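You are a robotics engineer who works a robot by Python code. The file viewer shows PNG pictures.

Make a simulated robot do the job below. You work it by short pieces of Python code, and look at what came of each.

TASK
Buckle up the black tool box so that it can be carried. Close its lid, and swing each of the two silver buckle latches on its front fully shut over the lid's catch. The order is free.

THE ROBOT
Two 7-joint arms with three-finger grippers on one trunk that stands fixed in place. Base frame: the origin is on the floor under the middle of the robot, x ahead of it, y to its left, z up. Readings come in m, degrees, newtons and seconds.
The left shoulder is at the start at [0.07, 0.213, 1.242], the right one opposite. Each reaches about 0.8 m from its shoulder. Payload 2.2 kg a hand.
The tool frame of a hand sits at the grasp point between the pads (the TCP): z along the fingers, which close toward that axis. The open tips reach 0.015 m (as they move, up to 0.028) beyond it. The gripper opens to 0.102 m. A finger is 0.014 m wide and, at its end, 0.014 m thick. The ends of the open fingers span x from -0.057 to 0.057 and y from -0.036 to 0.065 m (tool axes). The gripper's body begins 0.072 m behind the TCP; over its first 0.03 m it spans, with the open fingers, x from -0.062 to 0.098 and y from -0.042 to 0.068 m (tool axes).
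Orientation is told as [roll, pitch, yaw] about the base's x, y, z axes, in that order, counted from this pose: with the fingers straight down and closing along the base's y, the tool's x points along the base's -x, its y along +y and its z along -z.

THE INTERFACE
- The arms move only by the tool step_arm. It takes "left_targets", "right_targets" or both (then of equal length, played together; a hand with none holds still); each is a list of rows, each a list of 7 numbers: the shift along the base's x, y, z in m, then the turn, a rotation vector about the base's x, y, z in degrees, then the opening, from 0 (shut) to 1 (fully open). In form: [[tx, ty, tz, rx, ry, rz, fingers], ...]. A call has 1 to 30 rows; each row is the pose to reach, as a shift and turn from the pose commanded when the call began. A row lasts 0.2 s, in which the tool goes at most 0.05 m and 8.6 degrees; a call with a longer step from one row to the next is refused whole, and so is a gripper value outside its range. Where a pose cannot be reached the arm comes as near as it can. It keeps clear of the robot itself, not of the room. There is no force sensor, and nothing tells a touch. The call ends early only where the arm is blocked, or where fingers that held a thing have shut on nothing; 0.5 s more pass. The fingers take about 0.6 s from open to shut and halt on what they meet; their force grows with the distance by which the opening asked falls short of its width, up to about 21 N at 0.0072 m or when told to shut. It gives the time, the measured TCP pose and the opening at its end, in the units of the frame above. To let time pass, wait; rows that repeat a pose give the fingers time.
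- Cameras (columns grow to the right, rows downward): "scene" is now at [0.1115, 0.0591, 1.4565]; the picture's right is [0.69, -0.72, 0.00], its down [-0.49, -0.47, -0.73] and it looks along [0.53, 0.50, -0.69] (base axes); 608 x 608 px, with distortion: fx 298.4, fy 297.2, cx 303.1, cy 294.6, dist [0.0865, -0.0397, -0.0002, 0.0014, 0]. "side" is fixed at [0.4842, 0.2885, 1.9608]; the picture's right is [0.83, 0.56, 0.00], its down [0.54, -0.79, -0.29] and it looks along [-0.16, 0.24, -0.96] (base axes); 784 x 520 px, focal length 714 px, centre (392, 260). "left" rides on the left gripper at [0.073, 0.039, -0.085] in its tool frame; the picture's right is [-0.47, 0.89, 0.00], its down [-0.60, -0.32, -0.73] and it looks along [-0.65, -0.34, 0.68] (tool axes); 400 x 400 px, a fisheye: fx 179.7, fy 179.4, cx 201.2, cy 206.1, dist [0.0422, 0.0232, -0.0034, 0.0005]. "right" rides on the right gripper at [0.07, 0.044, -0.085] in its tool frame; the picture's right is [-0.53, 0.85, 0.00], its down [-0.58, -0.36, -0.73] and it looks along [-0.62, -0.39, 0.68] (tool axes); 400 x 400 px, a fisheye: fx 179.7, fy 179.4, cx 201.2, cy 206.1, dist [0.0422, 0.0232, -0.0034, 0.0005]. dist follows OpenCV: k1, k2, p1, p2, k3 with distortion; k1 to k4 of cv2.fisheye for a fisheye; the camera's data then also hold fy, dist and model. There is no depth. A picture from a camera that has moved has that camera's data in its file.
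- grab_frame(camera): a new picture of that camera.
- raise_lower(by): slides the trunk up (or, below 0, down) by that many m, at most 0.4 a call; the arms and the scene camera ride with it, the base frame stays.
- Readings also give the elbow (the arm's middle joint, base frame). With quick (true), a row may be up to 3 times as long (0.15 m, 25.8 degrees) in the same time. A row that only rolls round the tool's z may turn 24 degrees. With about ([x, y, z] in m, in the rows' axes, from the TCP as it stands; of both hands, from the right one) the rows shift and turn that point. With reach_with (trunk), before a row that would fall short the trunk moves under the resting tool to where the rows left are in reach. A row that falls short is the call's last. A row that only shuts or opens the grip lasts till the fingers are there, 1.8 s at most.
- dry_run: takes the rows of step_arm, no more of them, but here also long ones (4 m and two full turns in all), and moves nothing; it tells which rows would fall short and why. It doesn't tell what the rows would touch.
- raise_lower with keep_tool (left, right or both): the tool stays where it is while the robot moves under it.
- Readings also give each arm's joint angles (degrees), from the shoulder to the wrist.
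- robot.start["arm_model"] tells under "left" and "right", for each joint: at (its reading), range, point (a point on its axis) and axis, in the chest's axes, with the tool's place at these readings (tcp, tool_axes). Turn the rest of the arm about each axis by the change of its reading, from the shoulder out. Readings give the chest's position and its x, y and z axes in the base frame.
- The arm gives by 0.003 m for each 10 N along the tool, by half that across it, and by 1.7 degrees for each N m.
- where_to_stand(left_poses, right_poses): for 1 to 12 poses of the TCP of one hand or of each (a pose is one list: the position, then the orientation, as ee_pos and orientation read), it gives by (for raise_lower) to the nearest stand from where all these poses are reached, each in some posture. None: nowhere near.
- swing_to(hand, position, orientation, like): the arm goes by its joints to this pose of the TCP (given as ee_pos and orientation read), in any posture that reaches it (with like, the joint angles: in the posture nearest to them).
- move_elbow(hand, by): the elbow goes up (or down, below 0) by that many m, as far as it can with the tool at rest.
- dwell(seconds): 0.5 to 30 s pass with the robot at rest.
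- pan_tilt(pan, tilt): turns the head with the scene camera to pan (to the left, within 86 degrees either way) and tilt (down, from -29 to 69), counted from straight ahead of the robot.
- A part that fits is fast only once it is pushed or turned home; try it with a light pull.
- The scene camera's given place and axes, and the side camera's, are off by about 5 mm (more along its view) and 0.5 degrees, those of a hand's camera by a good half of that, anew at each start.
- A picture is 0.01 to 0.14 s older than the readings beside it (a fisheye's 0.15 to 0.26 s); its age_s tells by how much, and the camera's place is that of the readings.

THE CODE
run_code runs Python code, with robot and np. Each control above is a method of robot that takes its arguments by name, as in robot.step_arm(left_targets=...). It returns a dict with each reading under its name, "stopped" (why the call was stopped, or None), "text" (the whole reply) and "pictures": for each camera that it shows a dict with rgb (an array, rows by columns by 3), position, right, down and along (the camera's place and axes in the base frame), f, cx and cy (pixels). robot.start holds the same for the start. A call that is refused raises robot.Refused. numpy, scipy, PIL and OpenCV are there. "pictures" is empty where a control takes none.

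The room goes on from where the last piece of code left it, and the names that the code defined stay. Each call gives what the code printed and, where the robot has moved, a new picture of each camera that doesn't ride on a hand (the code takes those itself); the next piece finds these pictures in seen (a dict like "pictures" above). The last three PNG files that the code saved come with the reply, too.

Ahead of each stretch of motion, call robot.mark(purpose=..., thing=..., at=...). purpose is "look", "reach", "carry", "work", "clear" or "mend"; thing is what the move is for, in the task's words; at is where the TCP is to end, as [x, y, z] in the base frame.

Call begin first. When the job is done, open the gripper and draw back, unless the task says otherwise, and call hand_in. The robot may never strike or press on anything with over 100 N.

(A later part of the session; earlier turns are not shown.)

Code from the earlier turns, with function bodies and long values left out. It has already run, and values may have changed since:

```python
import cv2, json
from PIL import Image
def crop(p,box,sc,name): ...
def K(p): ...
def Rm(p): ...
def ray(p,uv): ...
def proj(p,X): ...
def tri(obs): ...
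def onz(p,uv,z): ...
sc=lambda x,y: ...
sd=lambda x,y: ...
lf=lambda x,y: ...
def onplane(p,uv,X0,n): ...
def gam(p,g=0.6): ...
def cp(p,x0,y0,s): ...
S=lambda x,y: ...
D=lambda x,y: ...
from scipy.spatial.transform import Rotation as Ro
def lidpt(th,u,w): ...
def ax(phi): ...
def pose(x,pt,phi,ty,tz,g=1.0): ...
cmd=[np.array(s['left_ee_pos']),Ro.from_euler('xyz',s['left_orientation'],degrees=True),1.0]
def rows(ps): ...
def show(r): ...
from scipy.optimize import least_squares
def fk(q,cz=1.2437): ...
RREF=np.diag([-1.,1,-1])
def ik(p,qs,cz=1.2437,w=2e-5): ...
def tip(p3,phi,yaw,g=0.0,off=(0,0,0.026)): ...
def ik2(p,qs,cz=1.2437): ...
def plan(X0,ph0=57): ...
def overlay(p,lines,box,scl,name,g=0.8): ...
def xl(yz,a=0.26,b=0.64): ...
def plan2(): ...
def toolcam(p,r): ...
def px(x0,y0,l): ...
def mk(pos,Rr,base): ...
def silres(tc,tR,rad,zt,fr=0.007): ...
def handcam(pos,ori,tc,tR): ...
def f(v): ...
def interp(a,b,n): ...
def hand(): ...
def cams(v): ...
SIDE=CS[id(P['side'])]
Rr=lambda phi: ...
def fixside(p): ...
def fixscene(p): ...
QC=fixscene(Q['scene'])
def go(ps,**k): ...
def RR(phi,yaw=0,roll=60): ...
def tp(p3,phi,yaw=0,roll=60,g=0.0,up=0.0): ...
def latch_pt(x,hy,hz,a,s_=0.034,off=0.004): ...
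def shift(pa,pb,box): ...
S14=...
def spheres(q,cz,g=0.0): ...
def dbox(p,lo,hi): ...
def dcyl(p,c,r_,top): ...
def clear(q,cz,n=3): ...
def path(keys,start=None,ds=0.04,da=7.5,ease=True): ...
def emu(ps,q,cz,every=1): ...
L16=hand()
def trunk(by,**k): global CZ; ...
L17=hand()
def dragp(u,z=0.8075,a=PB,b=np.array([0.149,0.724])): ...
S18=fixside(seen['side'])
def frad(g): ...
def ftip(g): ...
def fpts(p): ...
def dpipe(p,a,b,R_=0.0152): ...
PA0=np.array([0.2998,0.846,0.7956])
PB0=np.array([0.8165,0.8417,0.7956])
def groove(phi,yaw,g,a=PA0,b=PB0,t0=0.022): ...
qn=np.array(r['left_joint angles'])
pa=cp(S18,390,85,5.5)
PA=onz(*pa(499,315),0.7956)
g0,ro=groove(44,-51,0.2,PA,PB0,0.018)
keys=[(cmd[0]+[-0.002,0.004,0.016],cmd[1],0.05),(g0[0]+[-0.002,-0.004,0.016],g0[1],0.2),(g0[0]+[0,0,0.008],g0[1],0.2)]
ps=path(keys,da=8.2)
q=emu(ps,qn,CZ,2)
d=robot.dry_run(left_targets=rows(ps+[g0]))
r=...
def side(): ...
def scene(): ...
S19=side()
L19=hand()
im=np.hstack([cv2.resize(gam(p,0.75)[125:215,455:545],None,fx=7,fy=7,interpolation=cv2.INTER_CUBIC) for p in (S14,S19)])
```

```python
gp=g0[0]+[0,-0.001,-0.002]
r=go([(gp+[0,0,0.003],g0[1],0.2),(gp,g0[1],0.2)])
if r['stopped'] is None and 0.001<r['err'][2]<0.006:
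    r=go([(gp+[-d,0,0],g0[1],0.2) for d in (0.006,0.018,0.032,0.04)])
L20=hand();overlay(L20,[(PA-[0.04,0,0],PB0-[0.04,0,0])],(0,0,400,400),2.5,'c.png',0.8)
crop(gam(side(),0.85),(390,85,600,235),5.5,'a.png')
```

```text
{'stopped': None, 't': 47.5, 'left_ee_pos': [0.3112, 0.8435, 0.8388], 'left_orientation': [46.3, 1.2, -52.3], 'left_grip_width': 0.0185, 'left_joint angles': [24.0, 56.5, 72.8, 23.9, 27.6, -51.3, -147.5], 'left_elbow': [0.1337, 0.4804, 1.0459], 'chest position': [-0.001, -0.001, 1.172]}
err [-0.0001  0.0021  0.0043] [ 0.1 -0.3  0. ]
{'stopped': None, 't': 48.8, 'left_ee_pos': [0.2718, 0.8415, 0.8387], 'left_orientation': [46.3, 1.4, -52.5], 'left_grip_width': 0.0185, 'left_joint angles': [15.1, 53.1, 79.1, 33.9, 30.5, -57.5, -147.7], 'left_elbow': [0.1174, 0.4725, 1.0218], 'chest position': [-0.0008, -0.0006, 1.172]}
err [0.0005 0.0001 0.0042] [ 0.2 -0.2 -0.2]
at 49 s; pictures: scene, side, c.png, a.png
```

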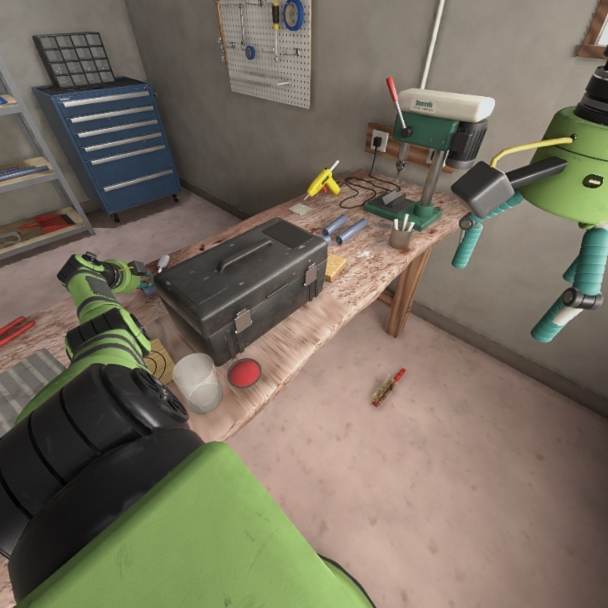

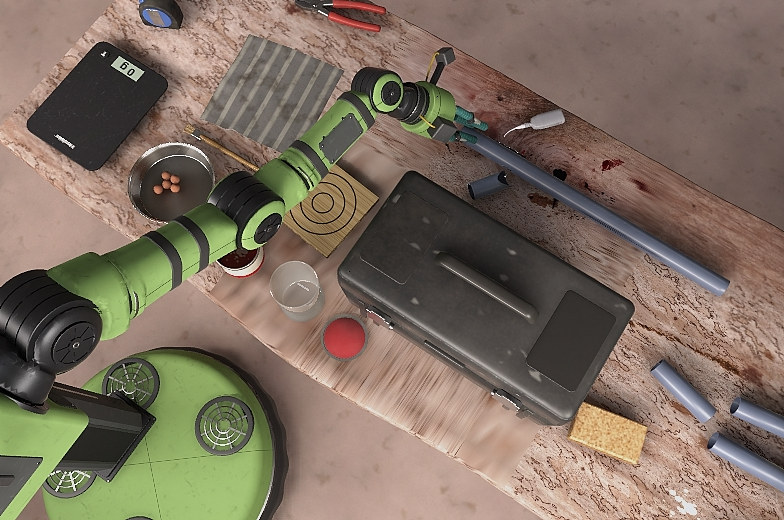

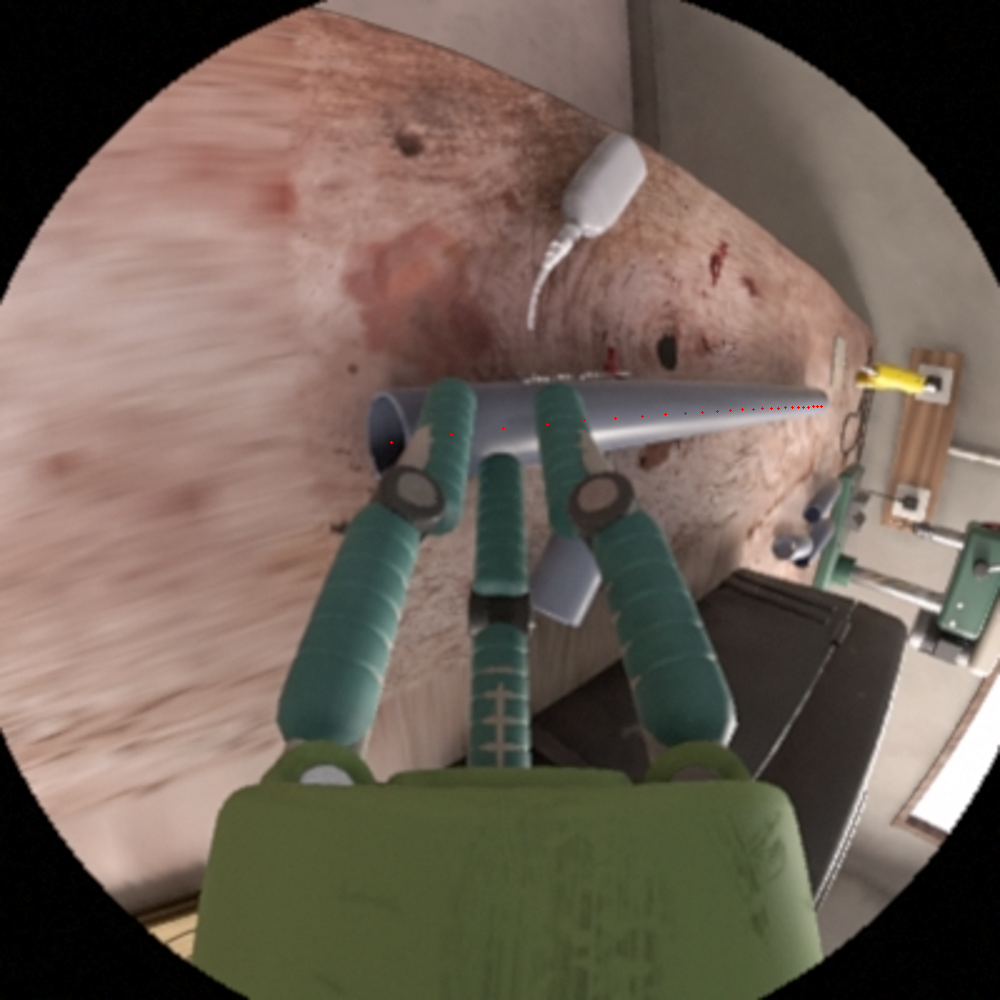

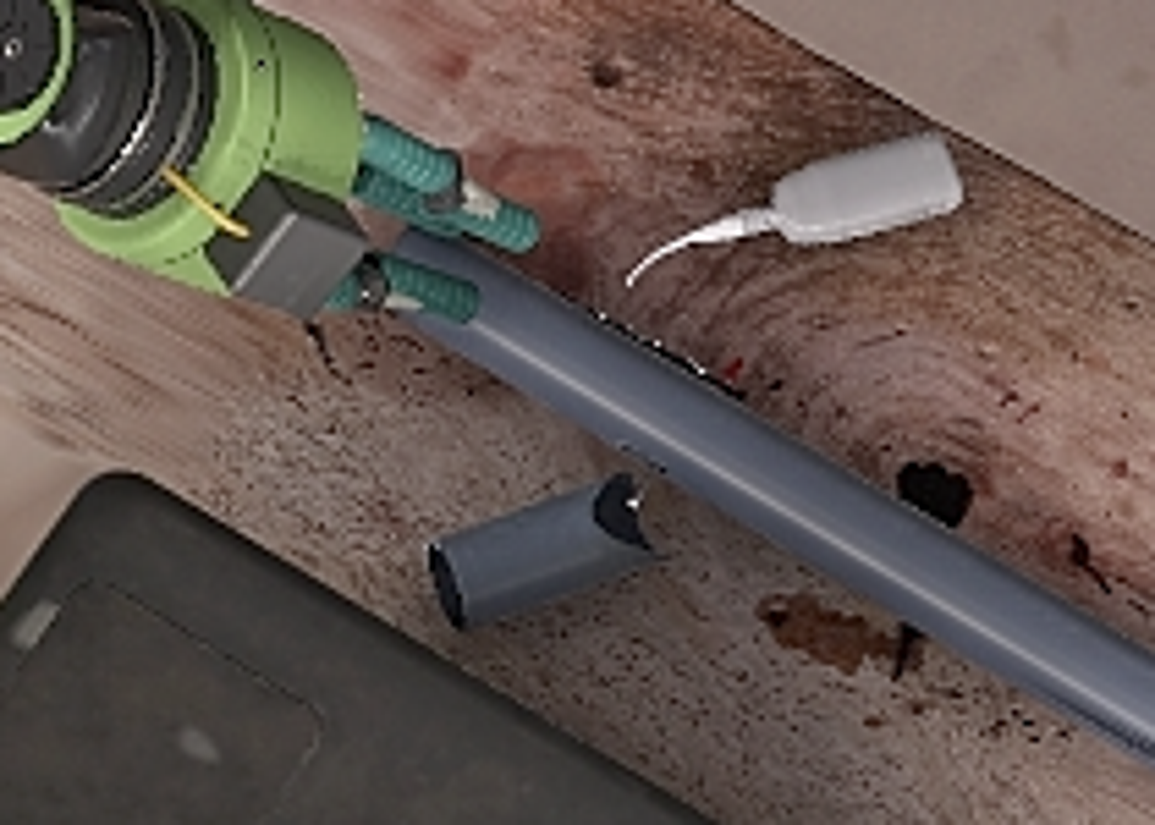

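```python
S20=side();L20=hand()
def z_(p,x0,y0,x1,y1,n=560,g=0.7): return cv2.resize(gam(p,g)[y0:y1,x0:x1],(n,n),interpolation=cv2.INTER_LANCZOS4)
Image.fromarray(np.vstack([np.hstack([z_(S14,495,140,555,200),z_(S20,478,128,538,188)]),np.hstack([z_(S18,495,140,555,200),z_(QC,175,255,225,305)])])).save('a.png')
Image.fromarray(np.vstack([np.hstack([z_(L16,150,40,225,115),z_(L17,180,70,260,150)]),np.hstack([z_(L19,200,125,260,185),z_(L20,205,125,265,185)])])).save('b.png')
crop(gam(L20,0.7),(170,170,270,270),10,'c.png')
```

```text
at 49 s; pictures: a.png, b.png, c.png
```

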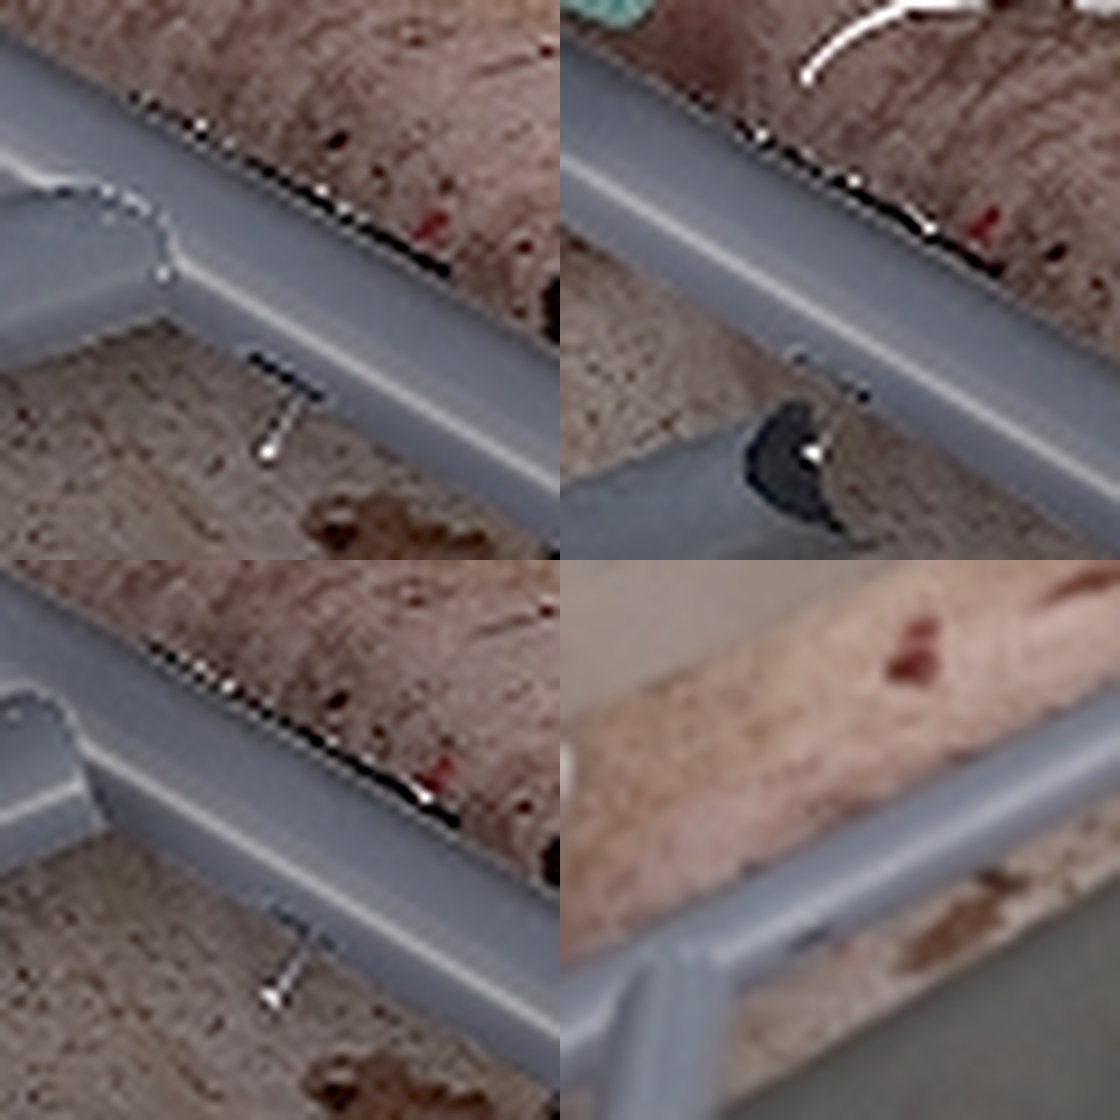

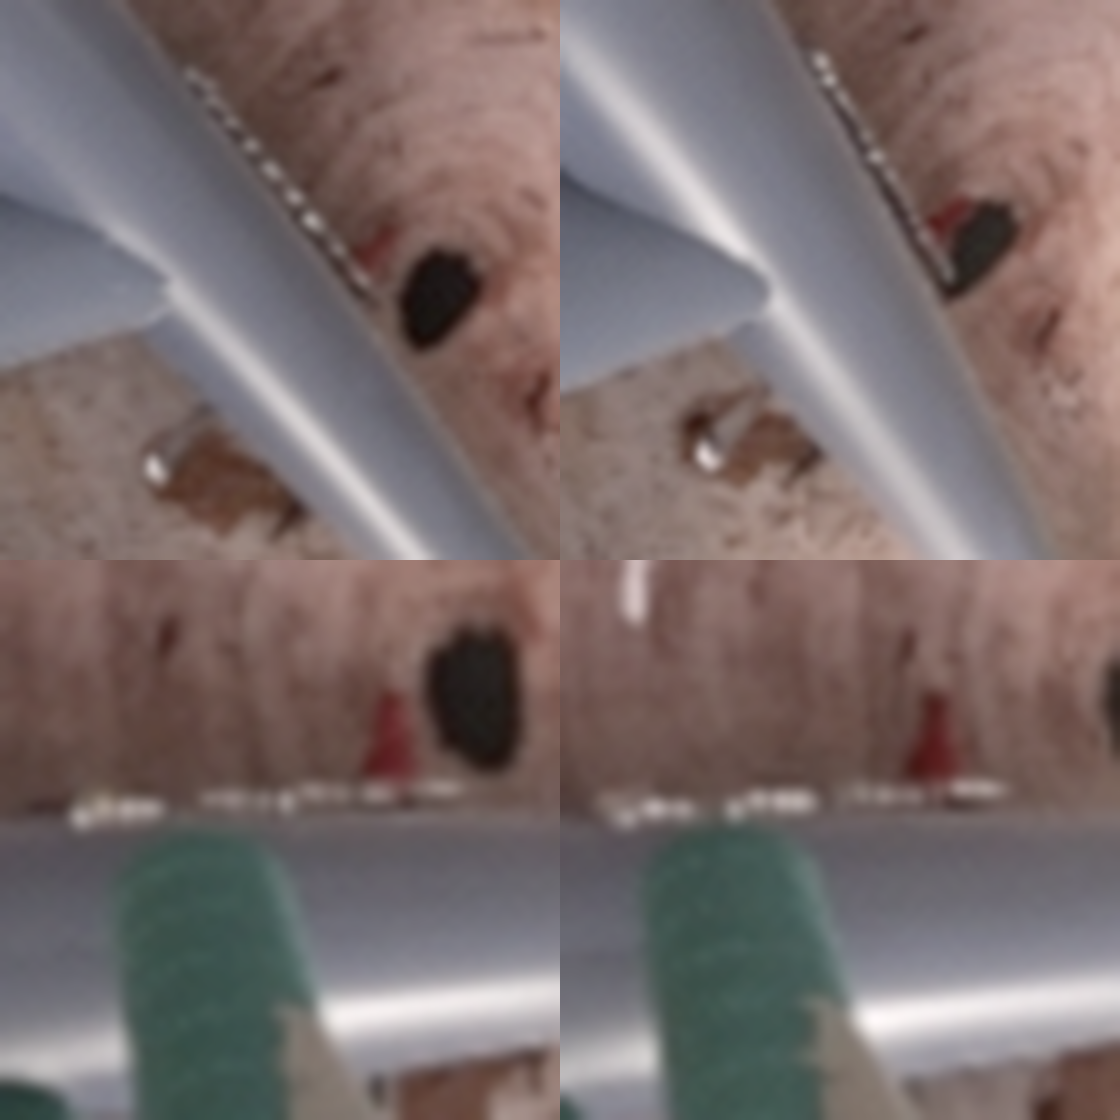

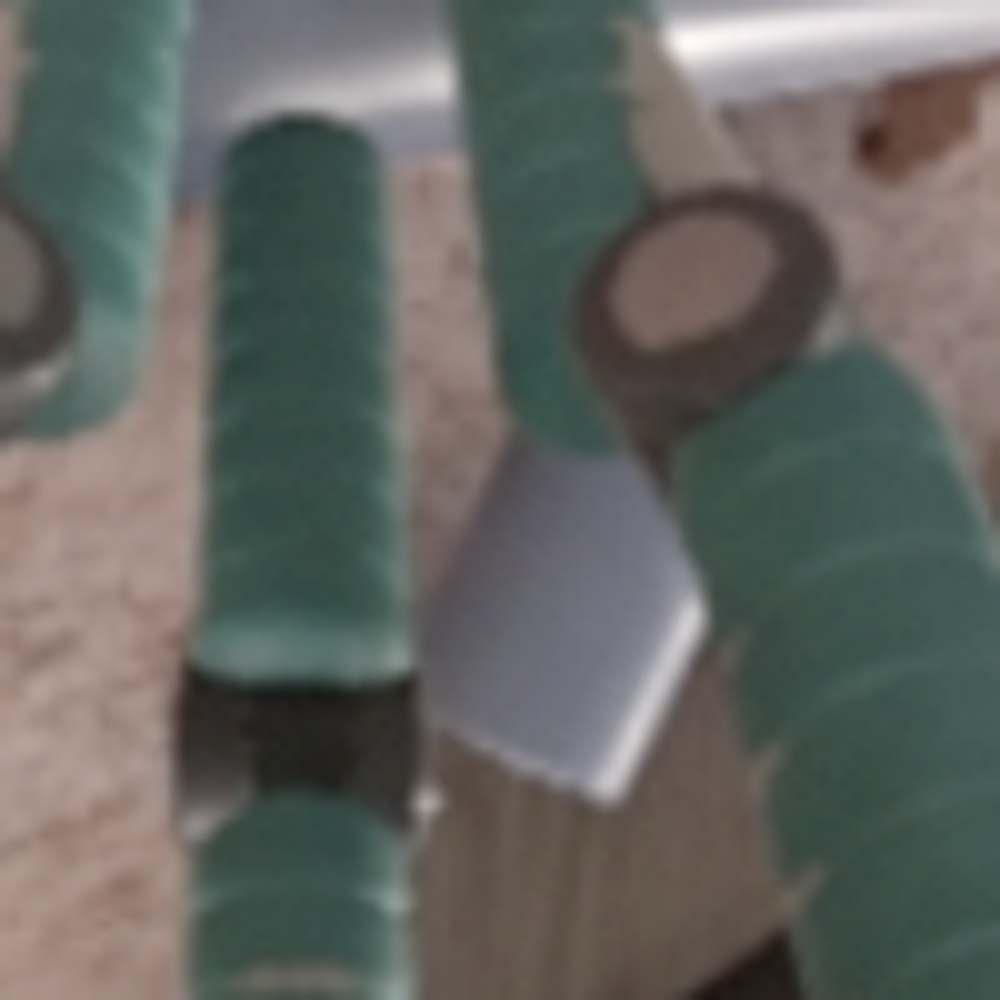

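```python
pa=cp(S20,390,85,5.5)
print('pin',onz(*pa(632,503),0.796),'sight',onz(*pa(738,360),0.796),'ear',onz(*pa(628,474),0.789),'notch',onz(*pa(594,510),0.808),'ear2',onz(*pa(665,556),0.803))
print('pin0',tri([cp(L17,180,70,7)(707-560,457),cp(S14,390,85,5.5)(736,569)]),'sight0',tri([cp(L17,180,70,7)(970-560,205),cp(S14,390,85,5.5)(836,428)]))
print('glue tip',tri([cp(L17,0,0,2.5)(547,95),pa(628,286),cp(L19,0,0,2.5)(441,325)]))
gp=gp+[0,0,0.0015]
ps=[(gp+[-d,dy,0],RR(44,yw,ro),0.2) for d,dy,yw in [(0.041,0.004,-50.5),(0.044,0.009,-49.5),(0.052,0.011,-49),(0.062,0.011,-49),(0.072,0.007,-49.5)]]
d=robot.dry_run(left_targets=rows(ps));print(d['text'])
if 'every row' in d['text']:
    r=go(ps)
    S21=side();crop(gam(S21,0.85),(390,85,600,235),5.5,'a.png')
```

```text
pin [0.36941514 0.81618986 0.796     ] sight [0.37250887 0.87758901 0.796     ] ear [0.36251704 0.82731657 0.789     ] notch [0.3618349  0.80217997 0.808     ] ear2 [0.38799246 0.80316163 0.803     ]
pin0 (array([0.4085, 0.814 , 0.7974]), [0.0, 0.0]) sight0 (array([0.4105, 0.8757, 0.7936]), [0.0003, 0.0003])
glue tip (array([0.3289, 0.8857, 0.7874]), [0.0005, 0.0007, 0.0012])
every row is in reach
{'stopped': None, 't': 50.6, 'left_ee_pos': [0.2398, 0.8497, 0.8391], 'left_orientation': [46.5, 1.7, -51.1], 'left_grip_width': 0.0185, 'left_joint angles': [12.0, 53.5, 85.8, 34.5, 29.6, -59.0, -150.5], 'left_elbow': [0.1036, 0.4729, 1.0209], 'chest position': [0.0006, -0.0011, 1.1732]}
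err [0.0005 0.0013 0.0031] [ 0.6 -0.2 -0.3]
at 51 s; pictures: scene, side, a.png
```

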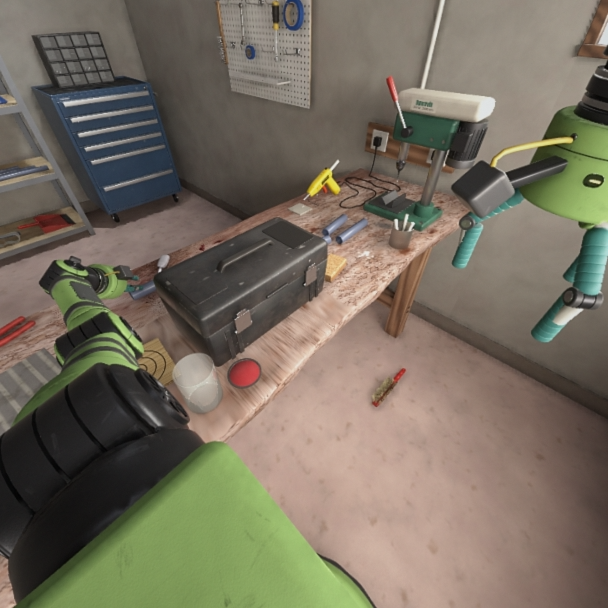

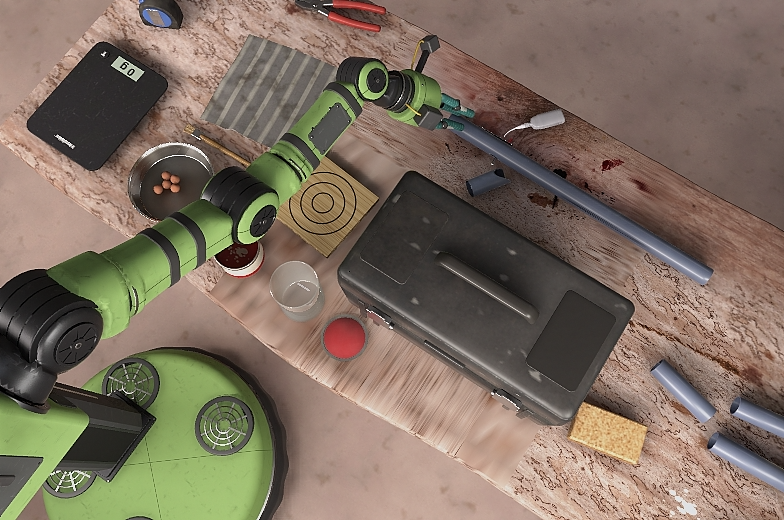

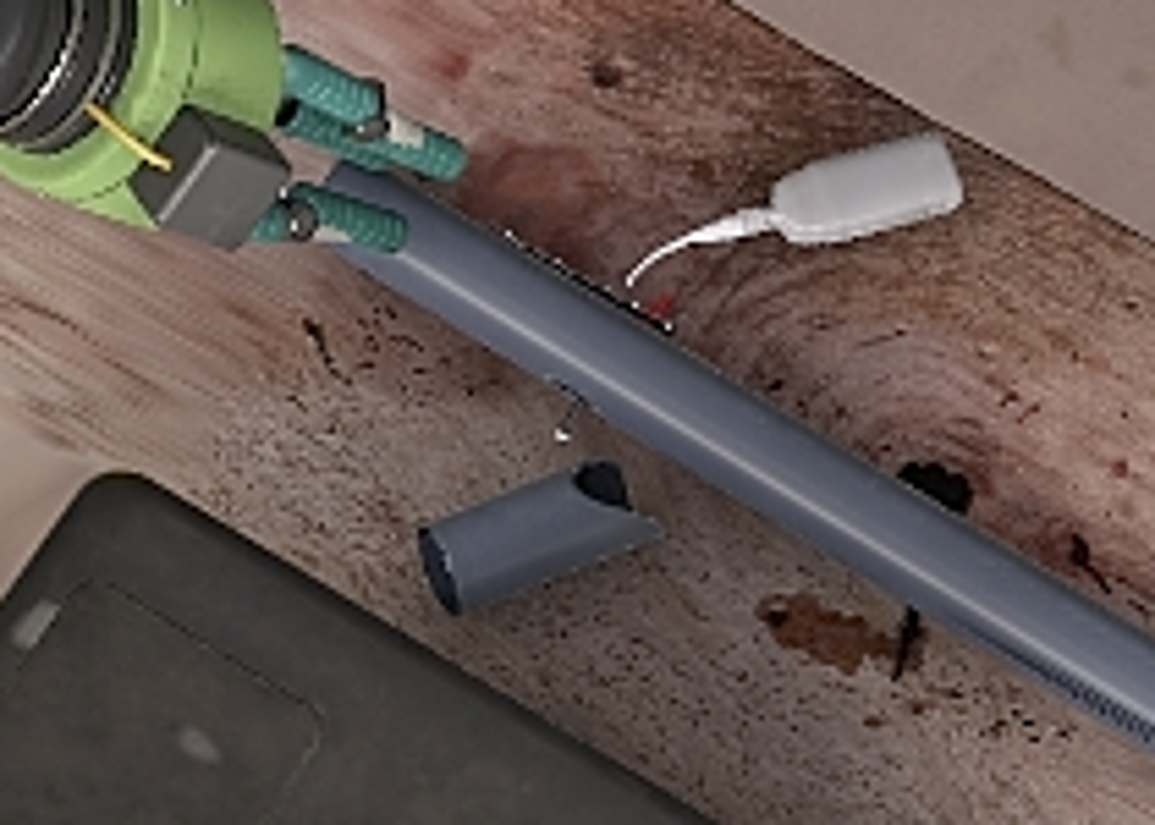

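```python
print('cloth',[onz(SIDE,u,0.782).round(3) for u in [(343,72),(250,36),(293,157)]])
ps=[(gp+[-d,dy,0],RR(44,yw,ro),0.2) for d,dy,yw in [(0.074,0.001,-50.5),(0.080,-0.004,-51),(0.095,-0.005,-51),(0.118,-0.005,-51),(0.143,-0.005,-51),(0.168,-0.005,-51),(0.19,-0.005,-51),(0.205,-0.005,-51),(0.212,-0.005,-51)]]
emu(ps,r['left_joint angles'],CZ,3)
d=robot.dry_run(left_targets=rows(ps));print(d['text'])
if 'every row' in d['text']:
    robot.mark(purpose='mend',thing='grey pipe, to rake in the fallen hand brush',at=ps[-1][0].round(3).tolist())
    r=go(ps)
    S22=side();crop(gam(S22,0.85),(330,40,600,235),4.3,'a.png')
    L22=hand();crop(gam(L22,0.85),(0,0,400,400),2.5,'c.png')
```

```text
cloth [array([0.011, 0.839, 0.782]), array([-0.18 ,  0.806,  0.782]), array([0.033, 0.648, 0.782])]
0 [0.237 0.842 0.836] [  11.   52.   86.   38.   30.  -62. -150.] 0.0 [0.1  0.47 1.01] [(0.054, 'box2', 'box'), (0.067, 'elbow', 'beaker')]
3 [0.193 0.836 0.836] [   4.   49.   93.   43.   32.  -67. -153.] 0.0 [0.08 0.46 1.  ] [(0.066, 'elbow', 'beaker'), (0.073, 'box2', 'box')]
6 [0.121 0.836 0.836] [  -6.   51.  105.   40.   37.  -70. -159.] 0.0 [0.04 0.46 1.01] [(0.076, 'body', 'bench'), (0.08, 'elbow', 'can')]
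8 [0.099 0.836 0.836] [ -10.   52.  109.   38.   38.  -71. -162.] 0.0 [0.03 0.47 1.01] [(0.076, 'body', 'bench'), (0.086, 'elbow', 'can')]
every row is in reach
{'stopped': None, 't': 52.9, 'left_ee_pos': [0.1014, 0.8368, 0.8389], 'left_orientation': [46.6, 1.2, -52.6], 'left_grip_width': 0.0185, 'left_joint angles': [-11.1, 51.7, 107.4, 37.6, 40.3, -70.3, -161.5], 'left_elbow': [0.0321, 0.4674, 1.0159], 'chest position': [0.0006, -0.0012, 1.1732]}
err [0.0021 0.0004 0.0029] [ 0.3 -0.6 -0.3]
at 53 s; pictures: scene, side, a.png, c.png
```

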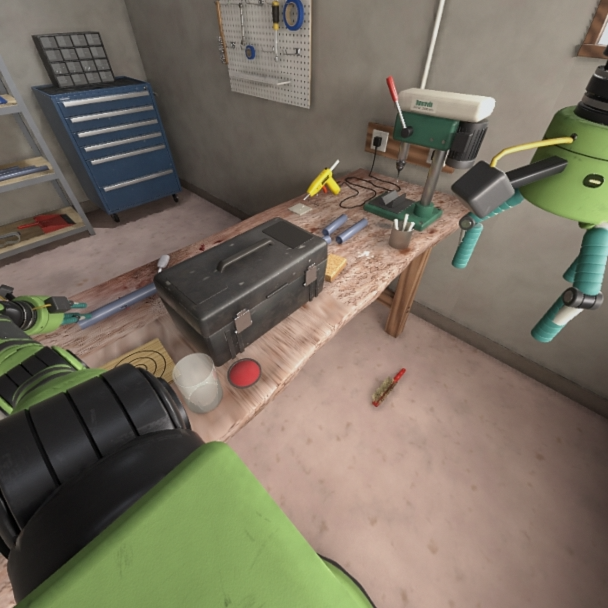

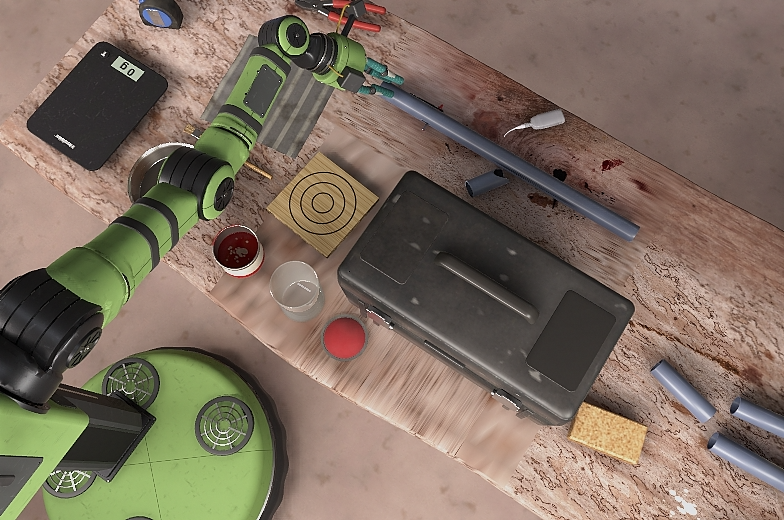

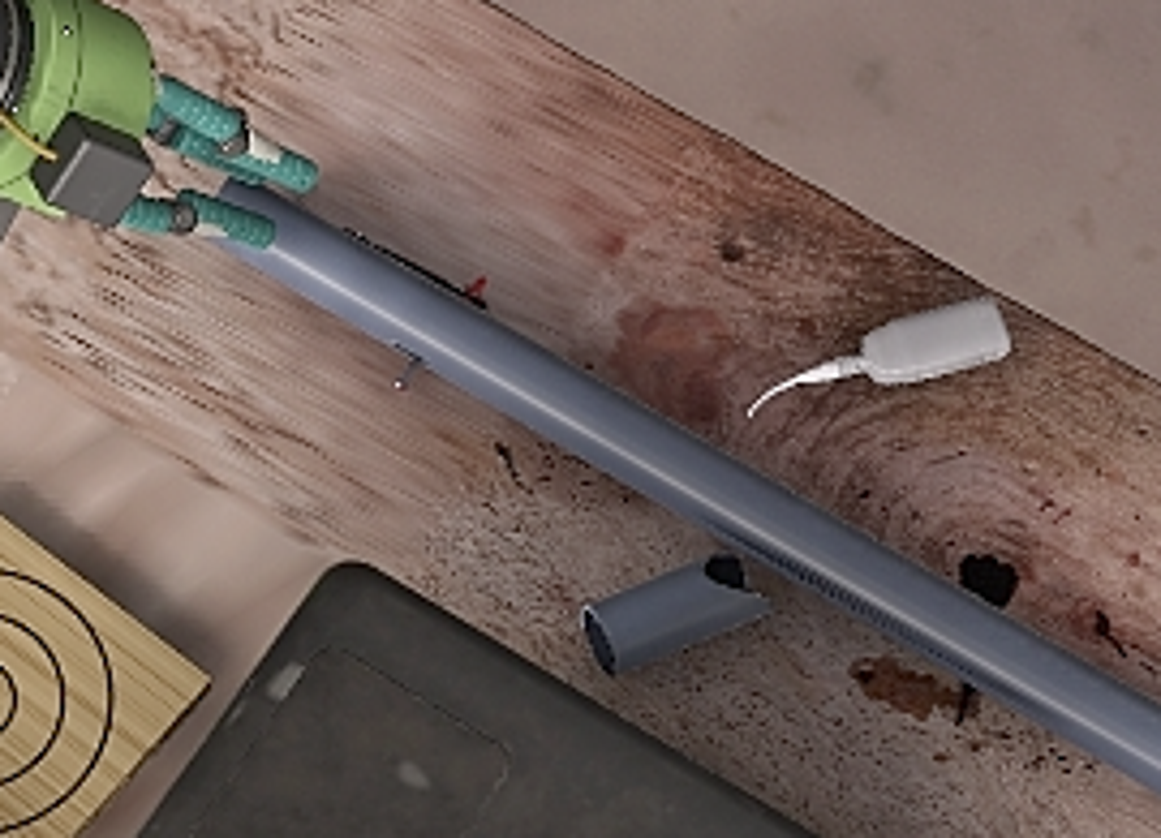

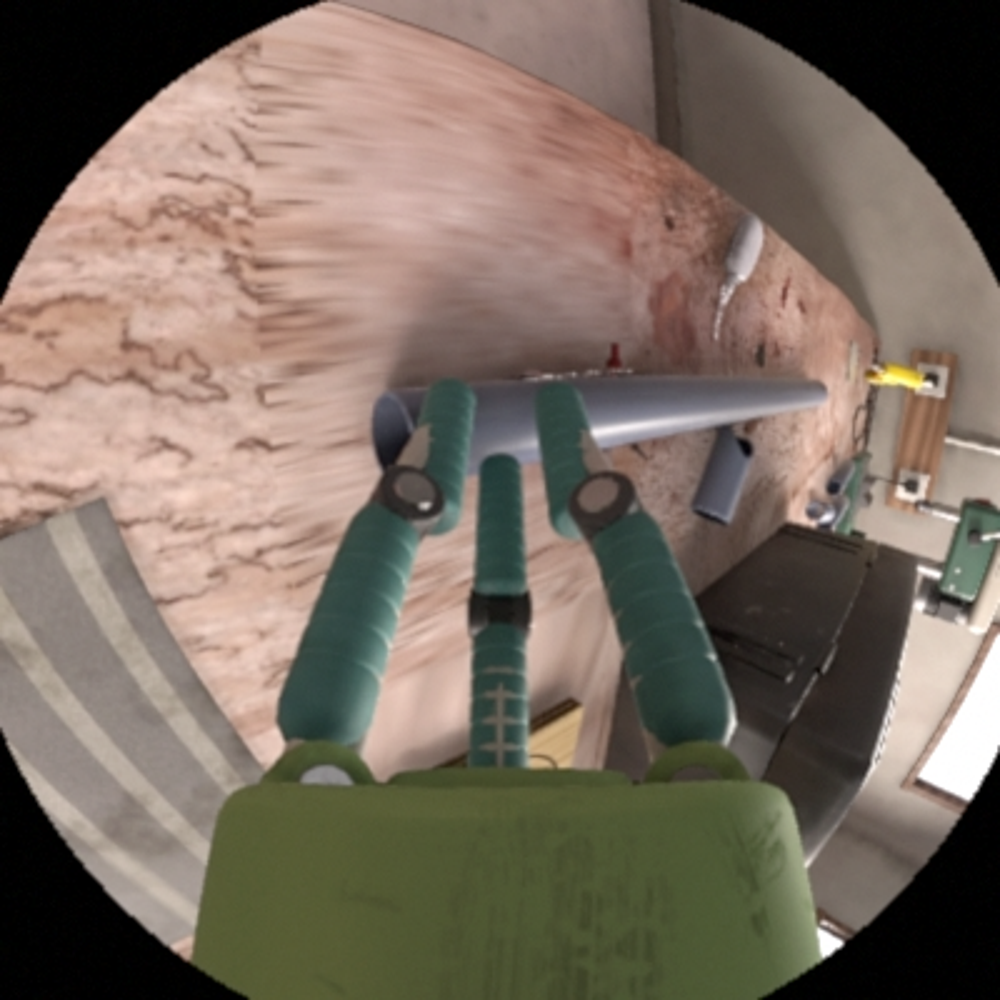

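```python
S22=side();pa=cp(S22,330,40,4.3)
def pipe_side(S,z=0.7956,xr=(0.25,0.9)):
    im=S['rgb'].astype(int);m=(im[...,2]-im[...,0]>6)&(np.abs(im[...,1]-(im[...,0]+im[...,2])/2)<10)
    ys,xs=np.nonzero(m);d=np.stack([(xs-S['cx'])/S['f'],(ys-S['cy'])/S['f'],np.ones(len(xs))],1)@Rm(S);X=S['position']+d*((z-S['position'][2])/d[:,2])[:,None]
    X=X[(X[:,1]>0.79)&(X[:,1]<0.9)&(X[:,0]>xr[0])&(X[:,0]<xr[1])&~((X[:,0]>0.31)&(X[:,0]<0.41))]
    c=np.polyfit(X[:,0],X[:,1],1);X=X[np.abs(X[:,1]-np.polyval(c,X[:,0]))<0.02];c=np.polyfit(X[:,0],X[:,1],1);return c,np.percentile(X[:,0],[0.2,99.8])
for S in (S14,S22):
    c,e=pipe_side(S,xr=(0.16,0.9));print(np.degrees(c[0]),np.polyval(c,[0.09,0.36,0.6]),e)
qn=np.array(r['left_joint angles'])
for y in (0.84,0.825,0.81):
  for gam_ in (6,9,12,15):
    p=(np.array([0.10,y-0.003,0.811]),Ro.from_euler('xyz',[gam_,0,4],degrees=True),0.7)
    print(y,gam_,[(cz,ik(p,np.array([15,65,80,35,0,-85,-80.]),cz)[0][3].round(),ik(p,np.array([15,65,80,35,0,-85,-80.]),cz)[1].round(3)) for cz in (1.174,1.12,1.08,1.04)])
crop(gam(S22,0.85),(330,40,660,260),3.6,'a.png')
```

```text
-0.37385081592200736 [0.84642079 0.84465906 0.84309308] [0.30014274 0.81713531]
0.08207701901738082 [0.84376677 0.84415355 0.84449735] [0.1607264  0.60833919]
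0.84 6 [(1.174, np.float64(11.0), np.float64(0.028)), (1.12, np.float64(11.0), np.float64(0.019)), (1.08, np.float64(11.0), np.float64(0.016)), (1.04, np.float64(11.0), np.float64(0.014))]
0.84 9 [(1.174, np.float64(11.0), np.float64(0.02)), (1.12, np.float64(11.0), np.float64(0.012)), (1.08, np.float64(11.0), np.float64(0.008)), (1.04, np.float64(11.0), np.float64(0.006))]
0.84 12 [(1.174, np.float64(11.0), np.float64(0.013)), (1.12, np.float64(11.0), np.float64(0.005)), (1.08, np.float64(12.0), np.float64(0.001)), (1.04, np.float64(20.0), np.float64(0.0))]
0.84 15 [(1.174, np.float64(11.0), np.float64(0.006)), (1.12, np.float64(24.0), np.float64(0.0)), (1.08, np.float64(32.0), np.float64(0.0)), (1.04, np.float64(35.0), np.float64(0.0))]
0.825 6 [(1.174, np.float64(11.0), np.float64(0.017)), (1.12, np.float64(11.0), np.float64(0.009)), (1.08, np.float64(11.0), np.float64(0.005)), (1.04, np.float64(12.0), np.float64(0.004))]
0.825 9 [(1.174, np.float64(11.0), np.float64(0.01)), (1.12, np.float64(12.0), np.float64(0.002)), (1.08, np.float64(23.0), np.float64(0.0)), (1.04, np.float64(27.0), np.float64(0.0))]
0.825 12 [(1.174, np.float64(11.0), np.float64(0.003)), (1.12, np.float64(30.0), np.float64(0.0)), (1.08, np.float64(36.0), np.float64(0.0)), (1.04, np.float64(39.0), np.float64(0.0))]
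0.825 15 [(1.174, np.float64(28.0), np.float64(0.0)), (1.12, np.float64(40.0), np.float64(0.0)), (1.08, np.float64(44.0), np.float64(0.0)), (1.04, np.float64(46.0), np.float64(0.0))]
0.81 6 [(1.174, np.float64(11.0), np.float64(0.007)), (1.12, np.float64(21.0), np.float64(0.0)), (1.08, np.float64(29.0), np.float64(0.0)), (1.04, np.float64(32.0), np.float64(0.0))]
0.81 9 [(1.174, np.float64(17.0), np.float64(0.0)), (1.12, np.float64(35.0), np.float64(0.0)), (1.08, np.float64(40.0), np.float64(0.0)), (1.04, np.float64(42.0), np.float64(0.0))]
0.81 12 [(1.174, np.float64(33.0), np.float64(0.0)), (1.12, np.float64(44.0), np.float64(0.0)), (1.08, np.float64(47.0), np.float64(0.0)), (1.04, np.float64(49.0), np.float64(0.0))]
0.81 15 [(1.174, np.float64(42.0), np.float64(0.0)), (1.12, np.float64(50.0), np.float64(0.0)), (1.08, np.float64(53.0), np.float64(0.0)), (1.04, np.float64(55.0), np.float64(0.0))]
at 53 s; pictures: a.png
```

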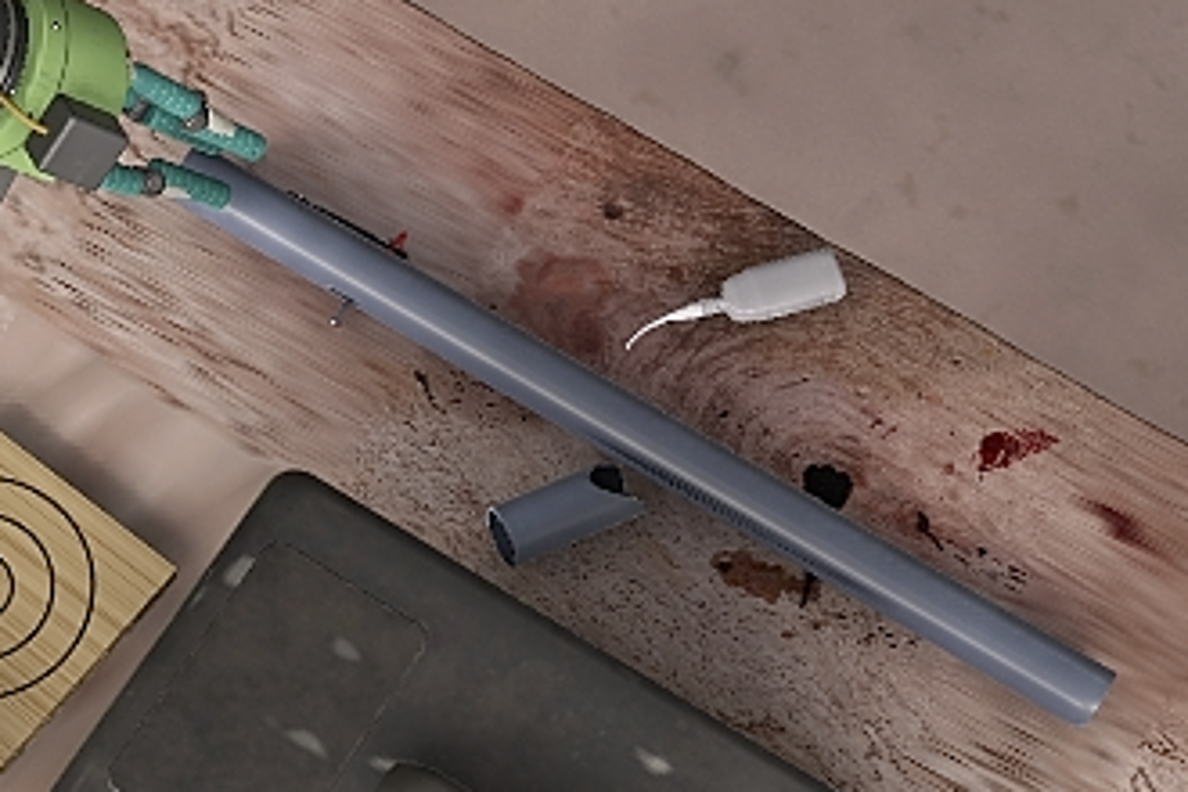

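```python
ps=[(gp+[-d,dy,0],RR(44,yw,ro),0.2) for d,dy,yw in [(0.22,-0.005,-51),(0.234,-0.008,-51),(0.246,-0.016,-51),(0.251,-0.024,-51),(0.252,-0.028,-51)]]
emu(ps,r['left_joint angles'],CZ,4)
d=robot.dry_run(left_targets=rows(ps));print(d['text'])
if 'every row' in d['text']:
    robot.mark(purpose='mend',thing='grey pipe, to rake in the fallen hand brush',at=ps[-1][0].round(3).tolist())
    r=go(ps)
    S23=side();crop(gam(S23,0.85),(330,40,660,260),3.6,'a.png')
    c,e=pipe_side(S23,xr=(0.13,0.9));print(np.degrees(c[0]),np.polyval(c,[0.05,0.36,0.57]),e)
```

```text
0 [0.091 0.836 0.836] [ -13.   52.  109.   37.   41.  -70. -162.] 0.0 [0.03 0.47 1.02] [(0.076, 'body', 'bench'), (0.089, 'elbow', 'can')]
4 [0.059 0.813 0.836] [ -15.   45.  111.   47.   42.  -76. -161.] 0.0 [0.01 0.45 0.99] [(0.065, 'elbow', 'can'), (0.072, 'upper', 'can')]
every row is in reach
{'stopped': None, 't': 54.3, 'left_ee_pos': [0.0594, 0.8146, 0.8387], 'left_orientation': [46.4, 1.6, -52.5], 'left_grip_width': 0.0185, 'left_joint angles': [-13.5, 45.9, 112.7, 47.6, 40.0, -77.1, -162.1], 'left_elbow': [0.0143, 0.4468, 0.9887], 'chest position': [0.0004, -0.0009, 1.173]}
err [0.0001 0.0012 0.0027] [ 0.4 -0.2 -0.2]
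2.404512802159824 [0.82141249 0.83442216 0.84323516] [0.13077714 0.56734128]
at 54 s; pictures: scene, side, a.png
```

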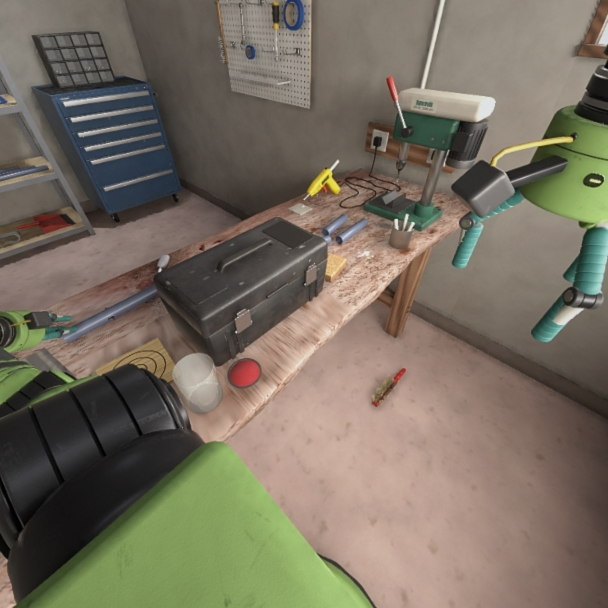

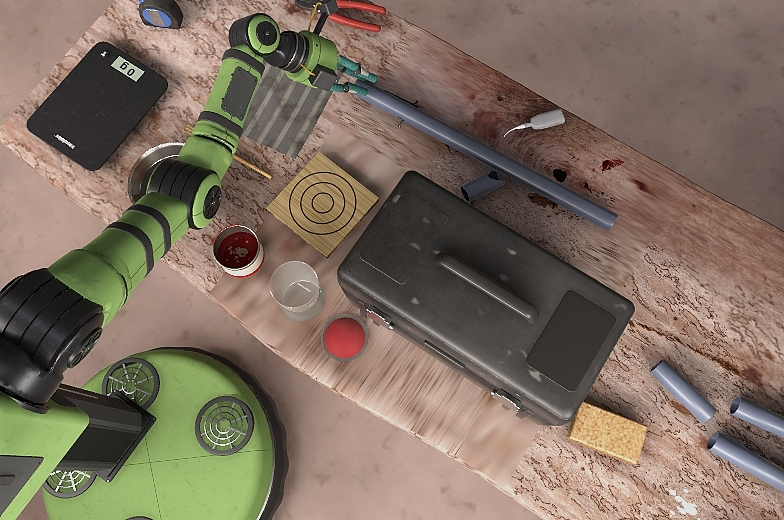

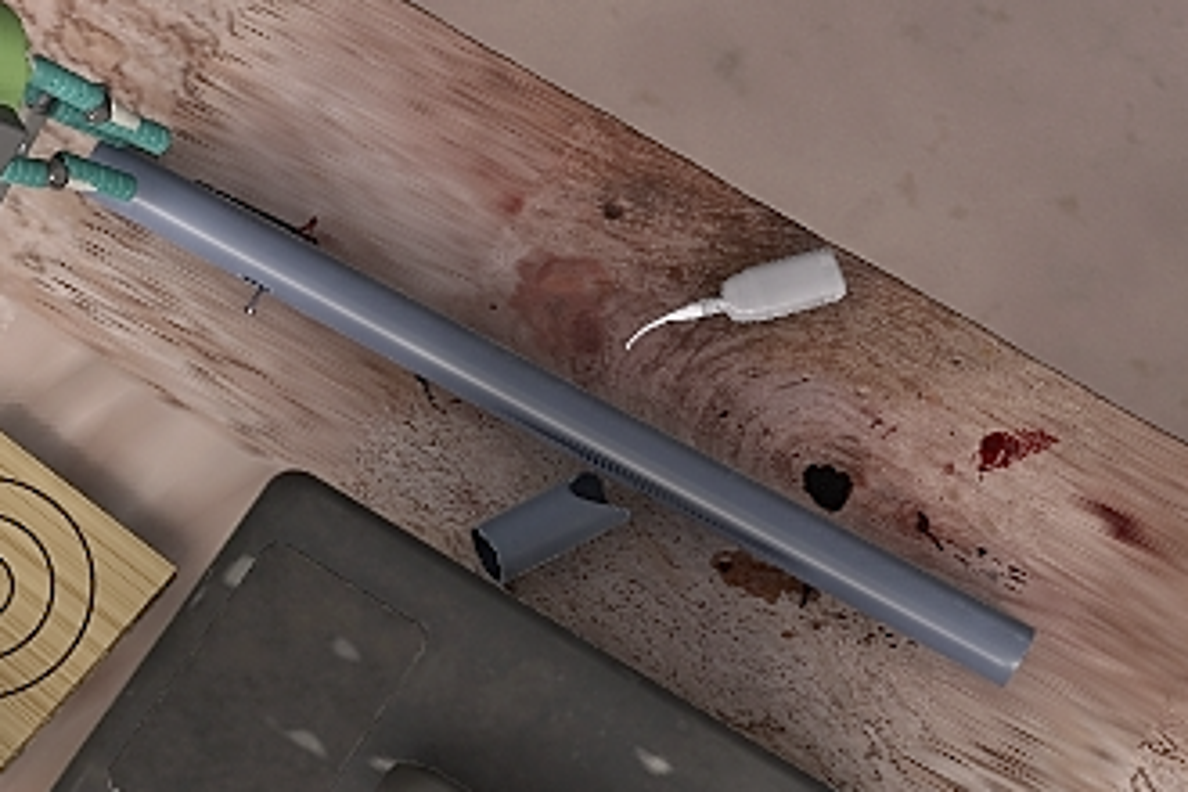

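```python
def gripat(x,y,yaw,gam_=8,depth=0.0105,g=0.66):
    R=Ro.from_euler('xyz',[gam_,0,yaw],degrees=True);return (np.array([x,y,0.7956])-R.as_matrix()@RREF@np.array([0,0.0074,0.028-depth]),R,g)
G=gripat(0.088,0.823,2.4);print(G[0])
keys=[(cmd[0]+[0,0,0.016],cmd[1],0.2),(G[0]+[0,0,0.104],G[1],0.66)]
ps=path(keys,da=8.2)
q=emu(ps,r['left_joint angles'],CZ,3);emu([G],q,CZ-0.084)
d=robot.dry_run(left_targets=rows(ps));print(d['text'])
if 'every row' in d['text']:
    robot.mark(purpose='mend',thing='grey pipe, to rake in the fallen hand brush',at=G[0].round(3).tolist())
    r=go(ps)
    print(clear(np.array(r['left_joint angles']),CZ-0.084))
    if r['stopped'] is None and np.abs(r['err']).max()<0.004 and clear(np.array(r['left_joint angles']),CZ-0.084)[0][0]>0.04:
        r=trunk(-0.084)
    S24=side();crop(gam(S24,0.85),(300,10,660,260),3.2,'a.png')
    c,e=pipe_side(S24,xr=(0.17,0.9));print(np.degrees(c[0]),np.polyval(c,[0.088,0.36,0.57]),e)
    L24=hand();overlay(L24,[([e[1]-0.517,np.polyval(c,e[1]-0.517),0.7956],[e[1],np.polyval(c,e[1]),0.7956])],(0,0,400,400),2.5,'c.png',0.8)
```

```text
[0.08840885 0.81324505 0.81189981]
0 [0.059 0.813 0.854] [ -13.   46.  112.   52.   39.  -80. -158.] 0.0 [0.02 0.45 0.99] [(0.064, 'elbow', 'can'), (0.071, 'upper', 'can')]
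3 [0.064 0.813 0.892] [ -10.   48.  103.   62.   22.  -88. -126.] 0.0 [0.03 0.46 1.  ] [(0.071, 'elbow', 'can'), (0.078, 'upper', 'can')]
6 [0.075 0.813 0.912] [  -6.   58.   93.   54.   10.  -95. -100.] 0.0 [0.05 0.48 1.04] [(0.11, 'elbow', 'can'), (0.116, 'elbow', 'beaker')]
9 [0.088 0.813 0.916] [ -0.  70.  83.  32.   6. -94. -84.] 0.0 [0.07 0.51 1.1 ] [(0.155, 'body', 'box'), (0.162, 'elbow', 'beaker')]
0 [0.088 0.813 0.812] [ -0.  69.  83.  30.   6. -91. -84.] 0.0 [0.07 0.5  1.01] [(0.082, 'elbow', 'can'), (0.086, 'elbow', 'beaker')]
every row is in reach
{'stopped': None, 't': 57.0, 'left_ee_pos': [0.0871, 0.8132, 0.9162], 'left_orientation': [7.7, 0.0, 2.2], 'left_grip_width': 0.0661, 'left_joint angles': [-1.4, 70.3, 82.0, 31.7, 8.1, -93.8, -83.4], 'left_elbow': [0.0743, 0.5092, 1.0982], 'chest position': [-0.0001, 0.0007, 1.1731]}
err [-0.0013 -0.      0.0003] [-0.3 -0.  -0.2]
[(0.089, 'elbow', 'can'), (0.093, 'elbow', 'beaker'), (0.096, 'upper', 'can')]
{'stopped': None, 't': 58.7, 'left_ee_pos': [0.0893, 0.8132, 0.8316], 'left_orientation': [8.0, -0.1, 2.1], 'left_grip_width': 0.0661, 'left_joint angles': [-0.2, 70.0, 82.7, 32.4, 6.4, -94.3, -83.9], 'left_elbow': [0.0731, 0.5073, 1.0112], 'chest position': [0.0006, 0.0006, 1.09]}
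err [ 0.0009 -0.     -0.0003]
2.5032844191072483 [0.82305058 0.83493441 0.84410942] [0.17064357 0.56667154]
at 59 s; pictures: scene, side, a.png, c.png
```

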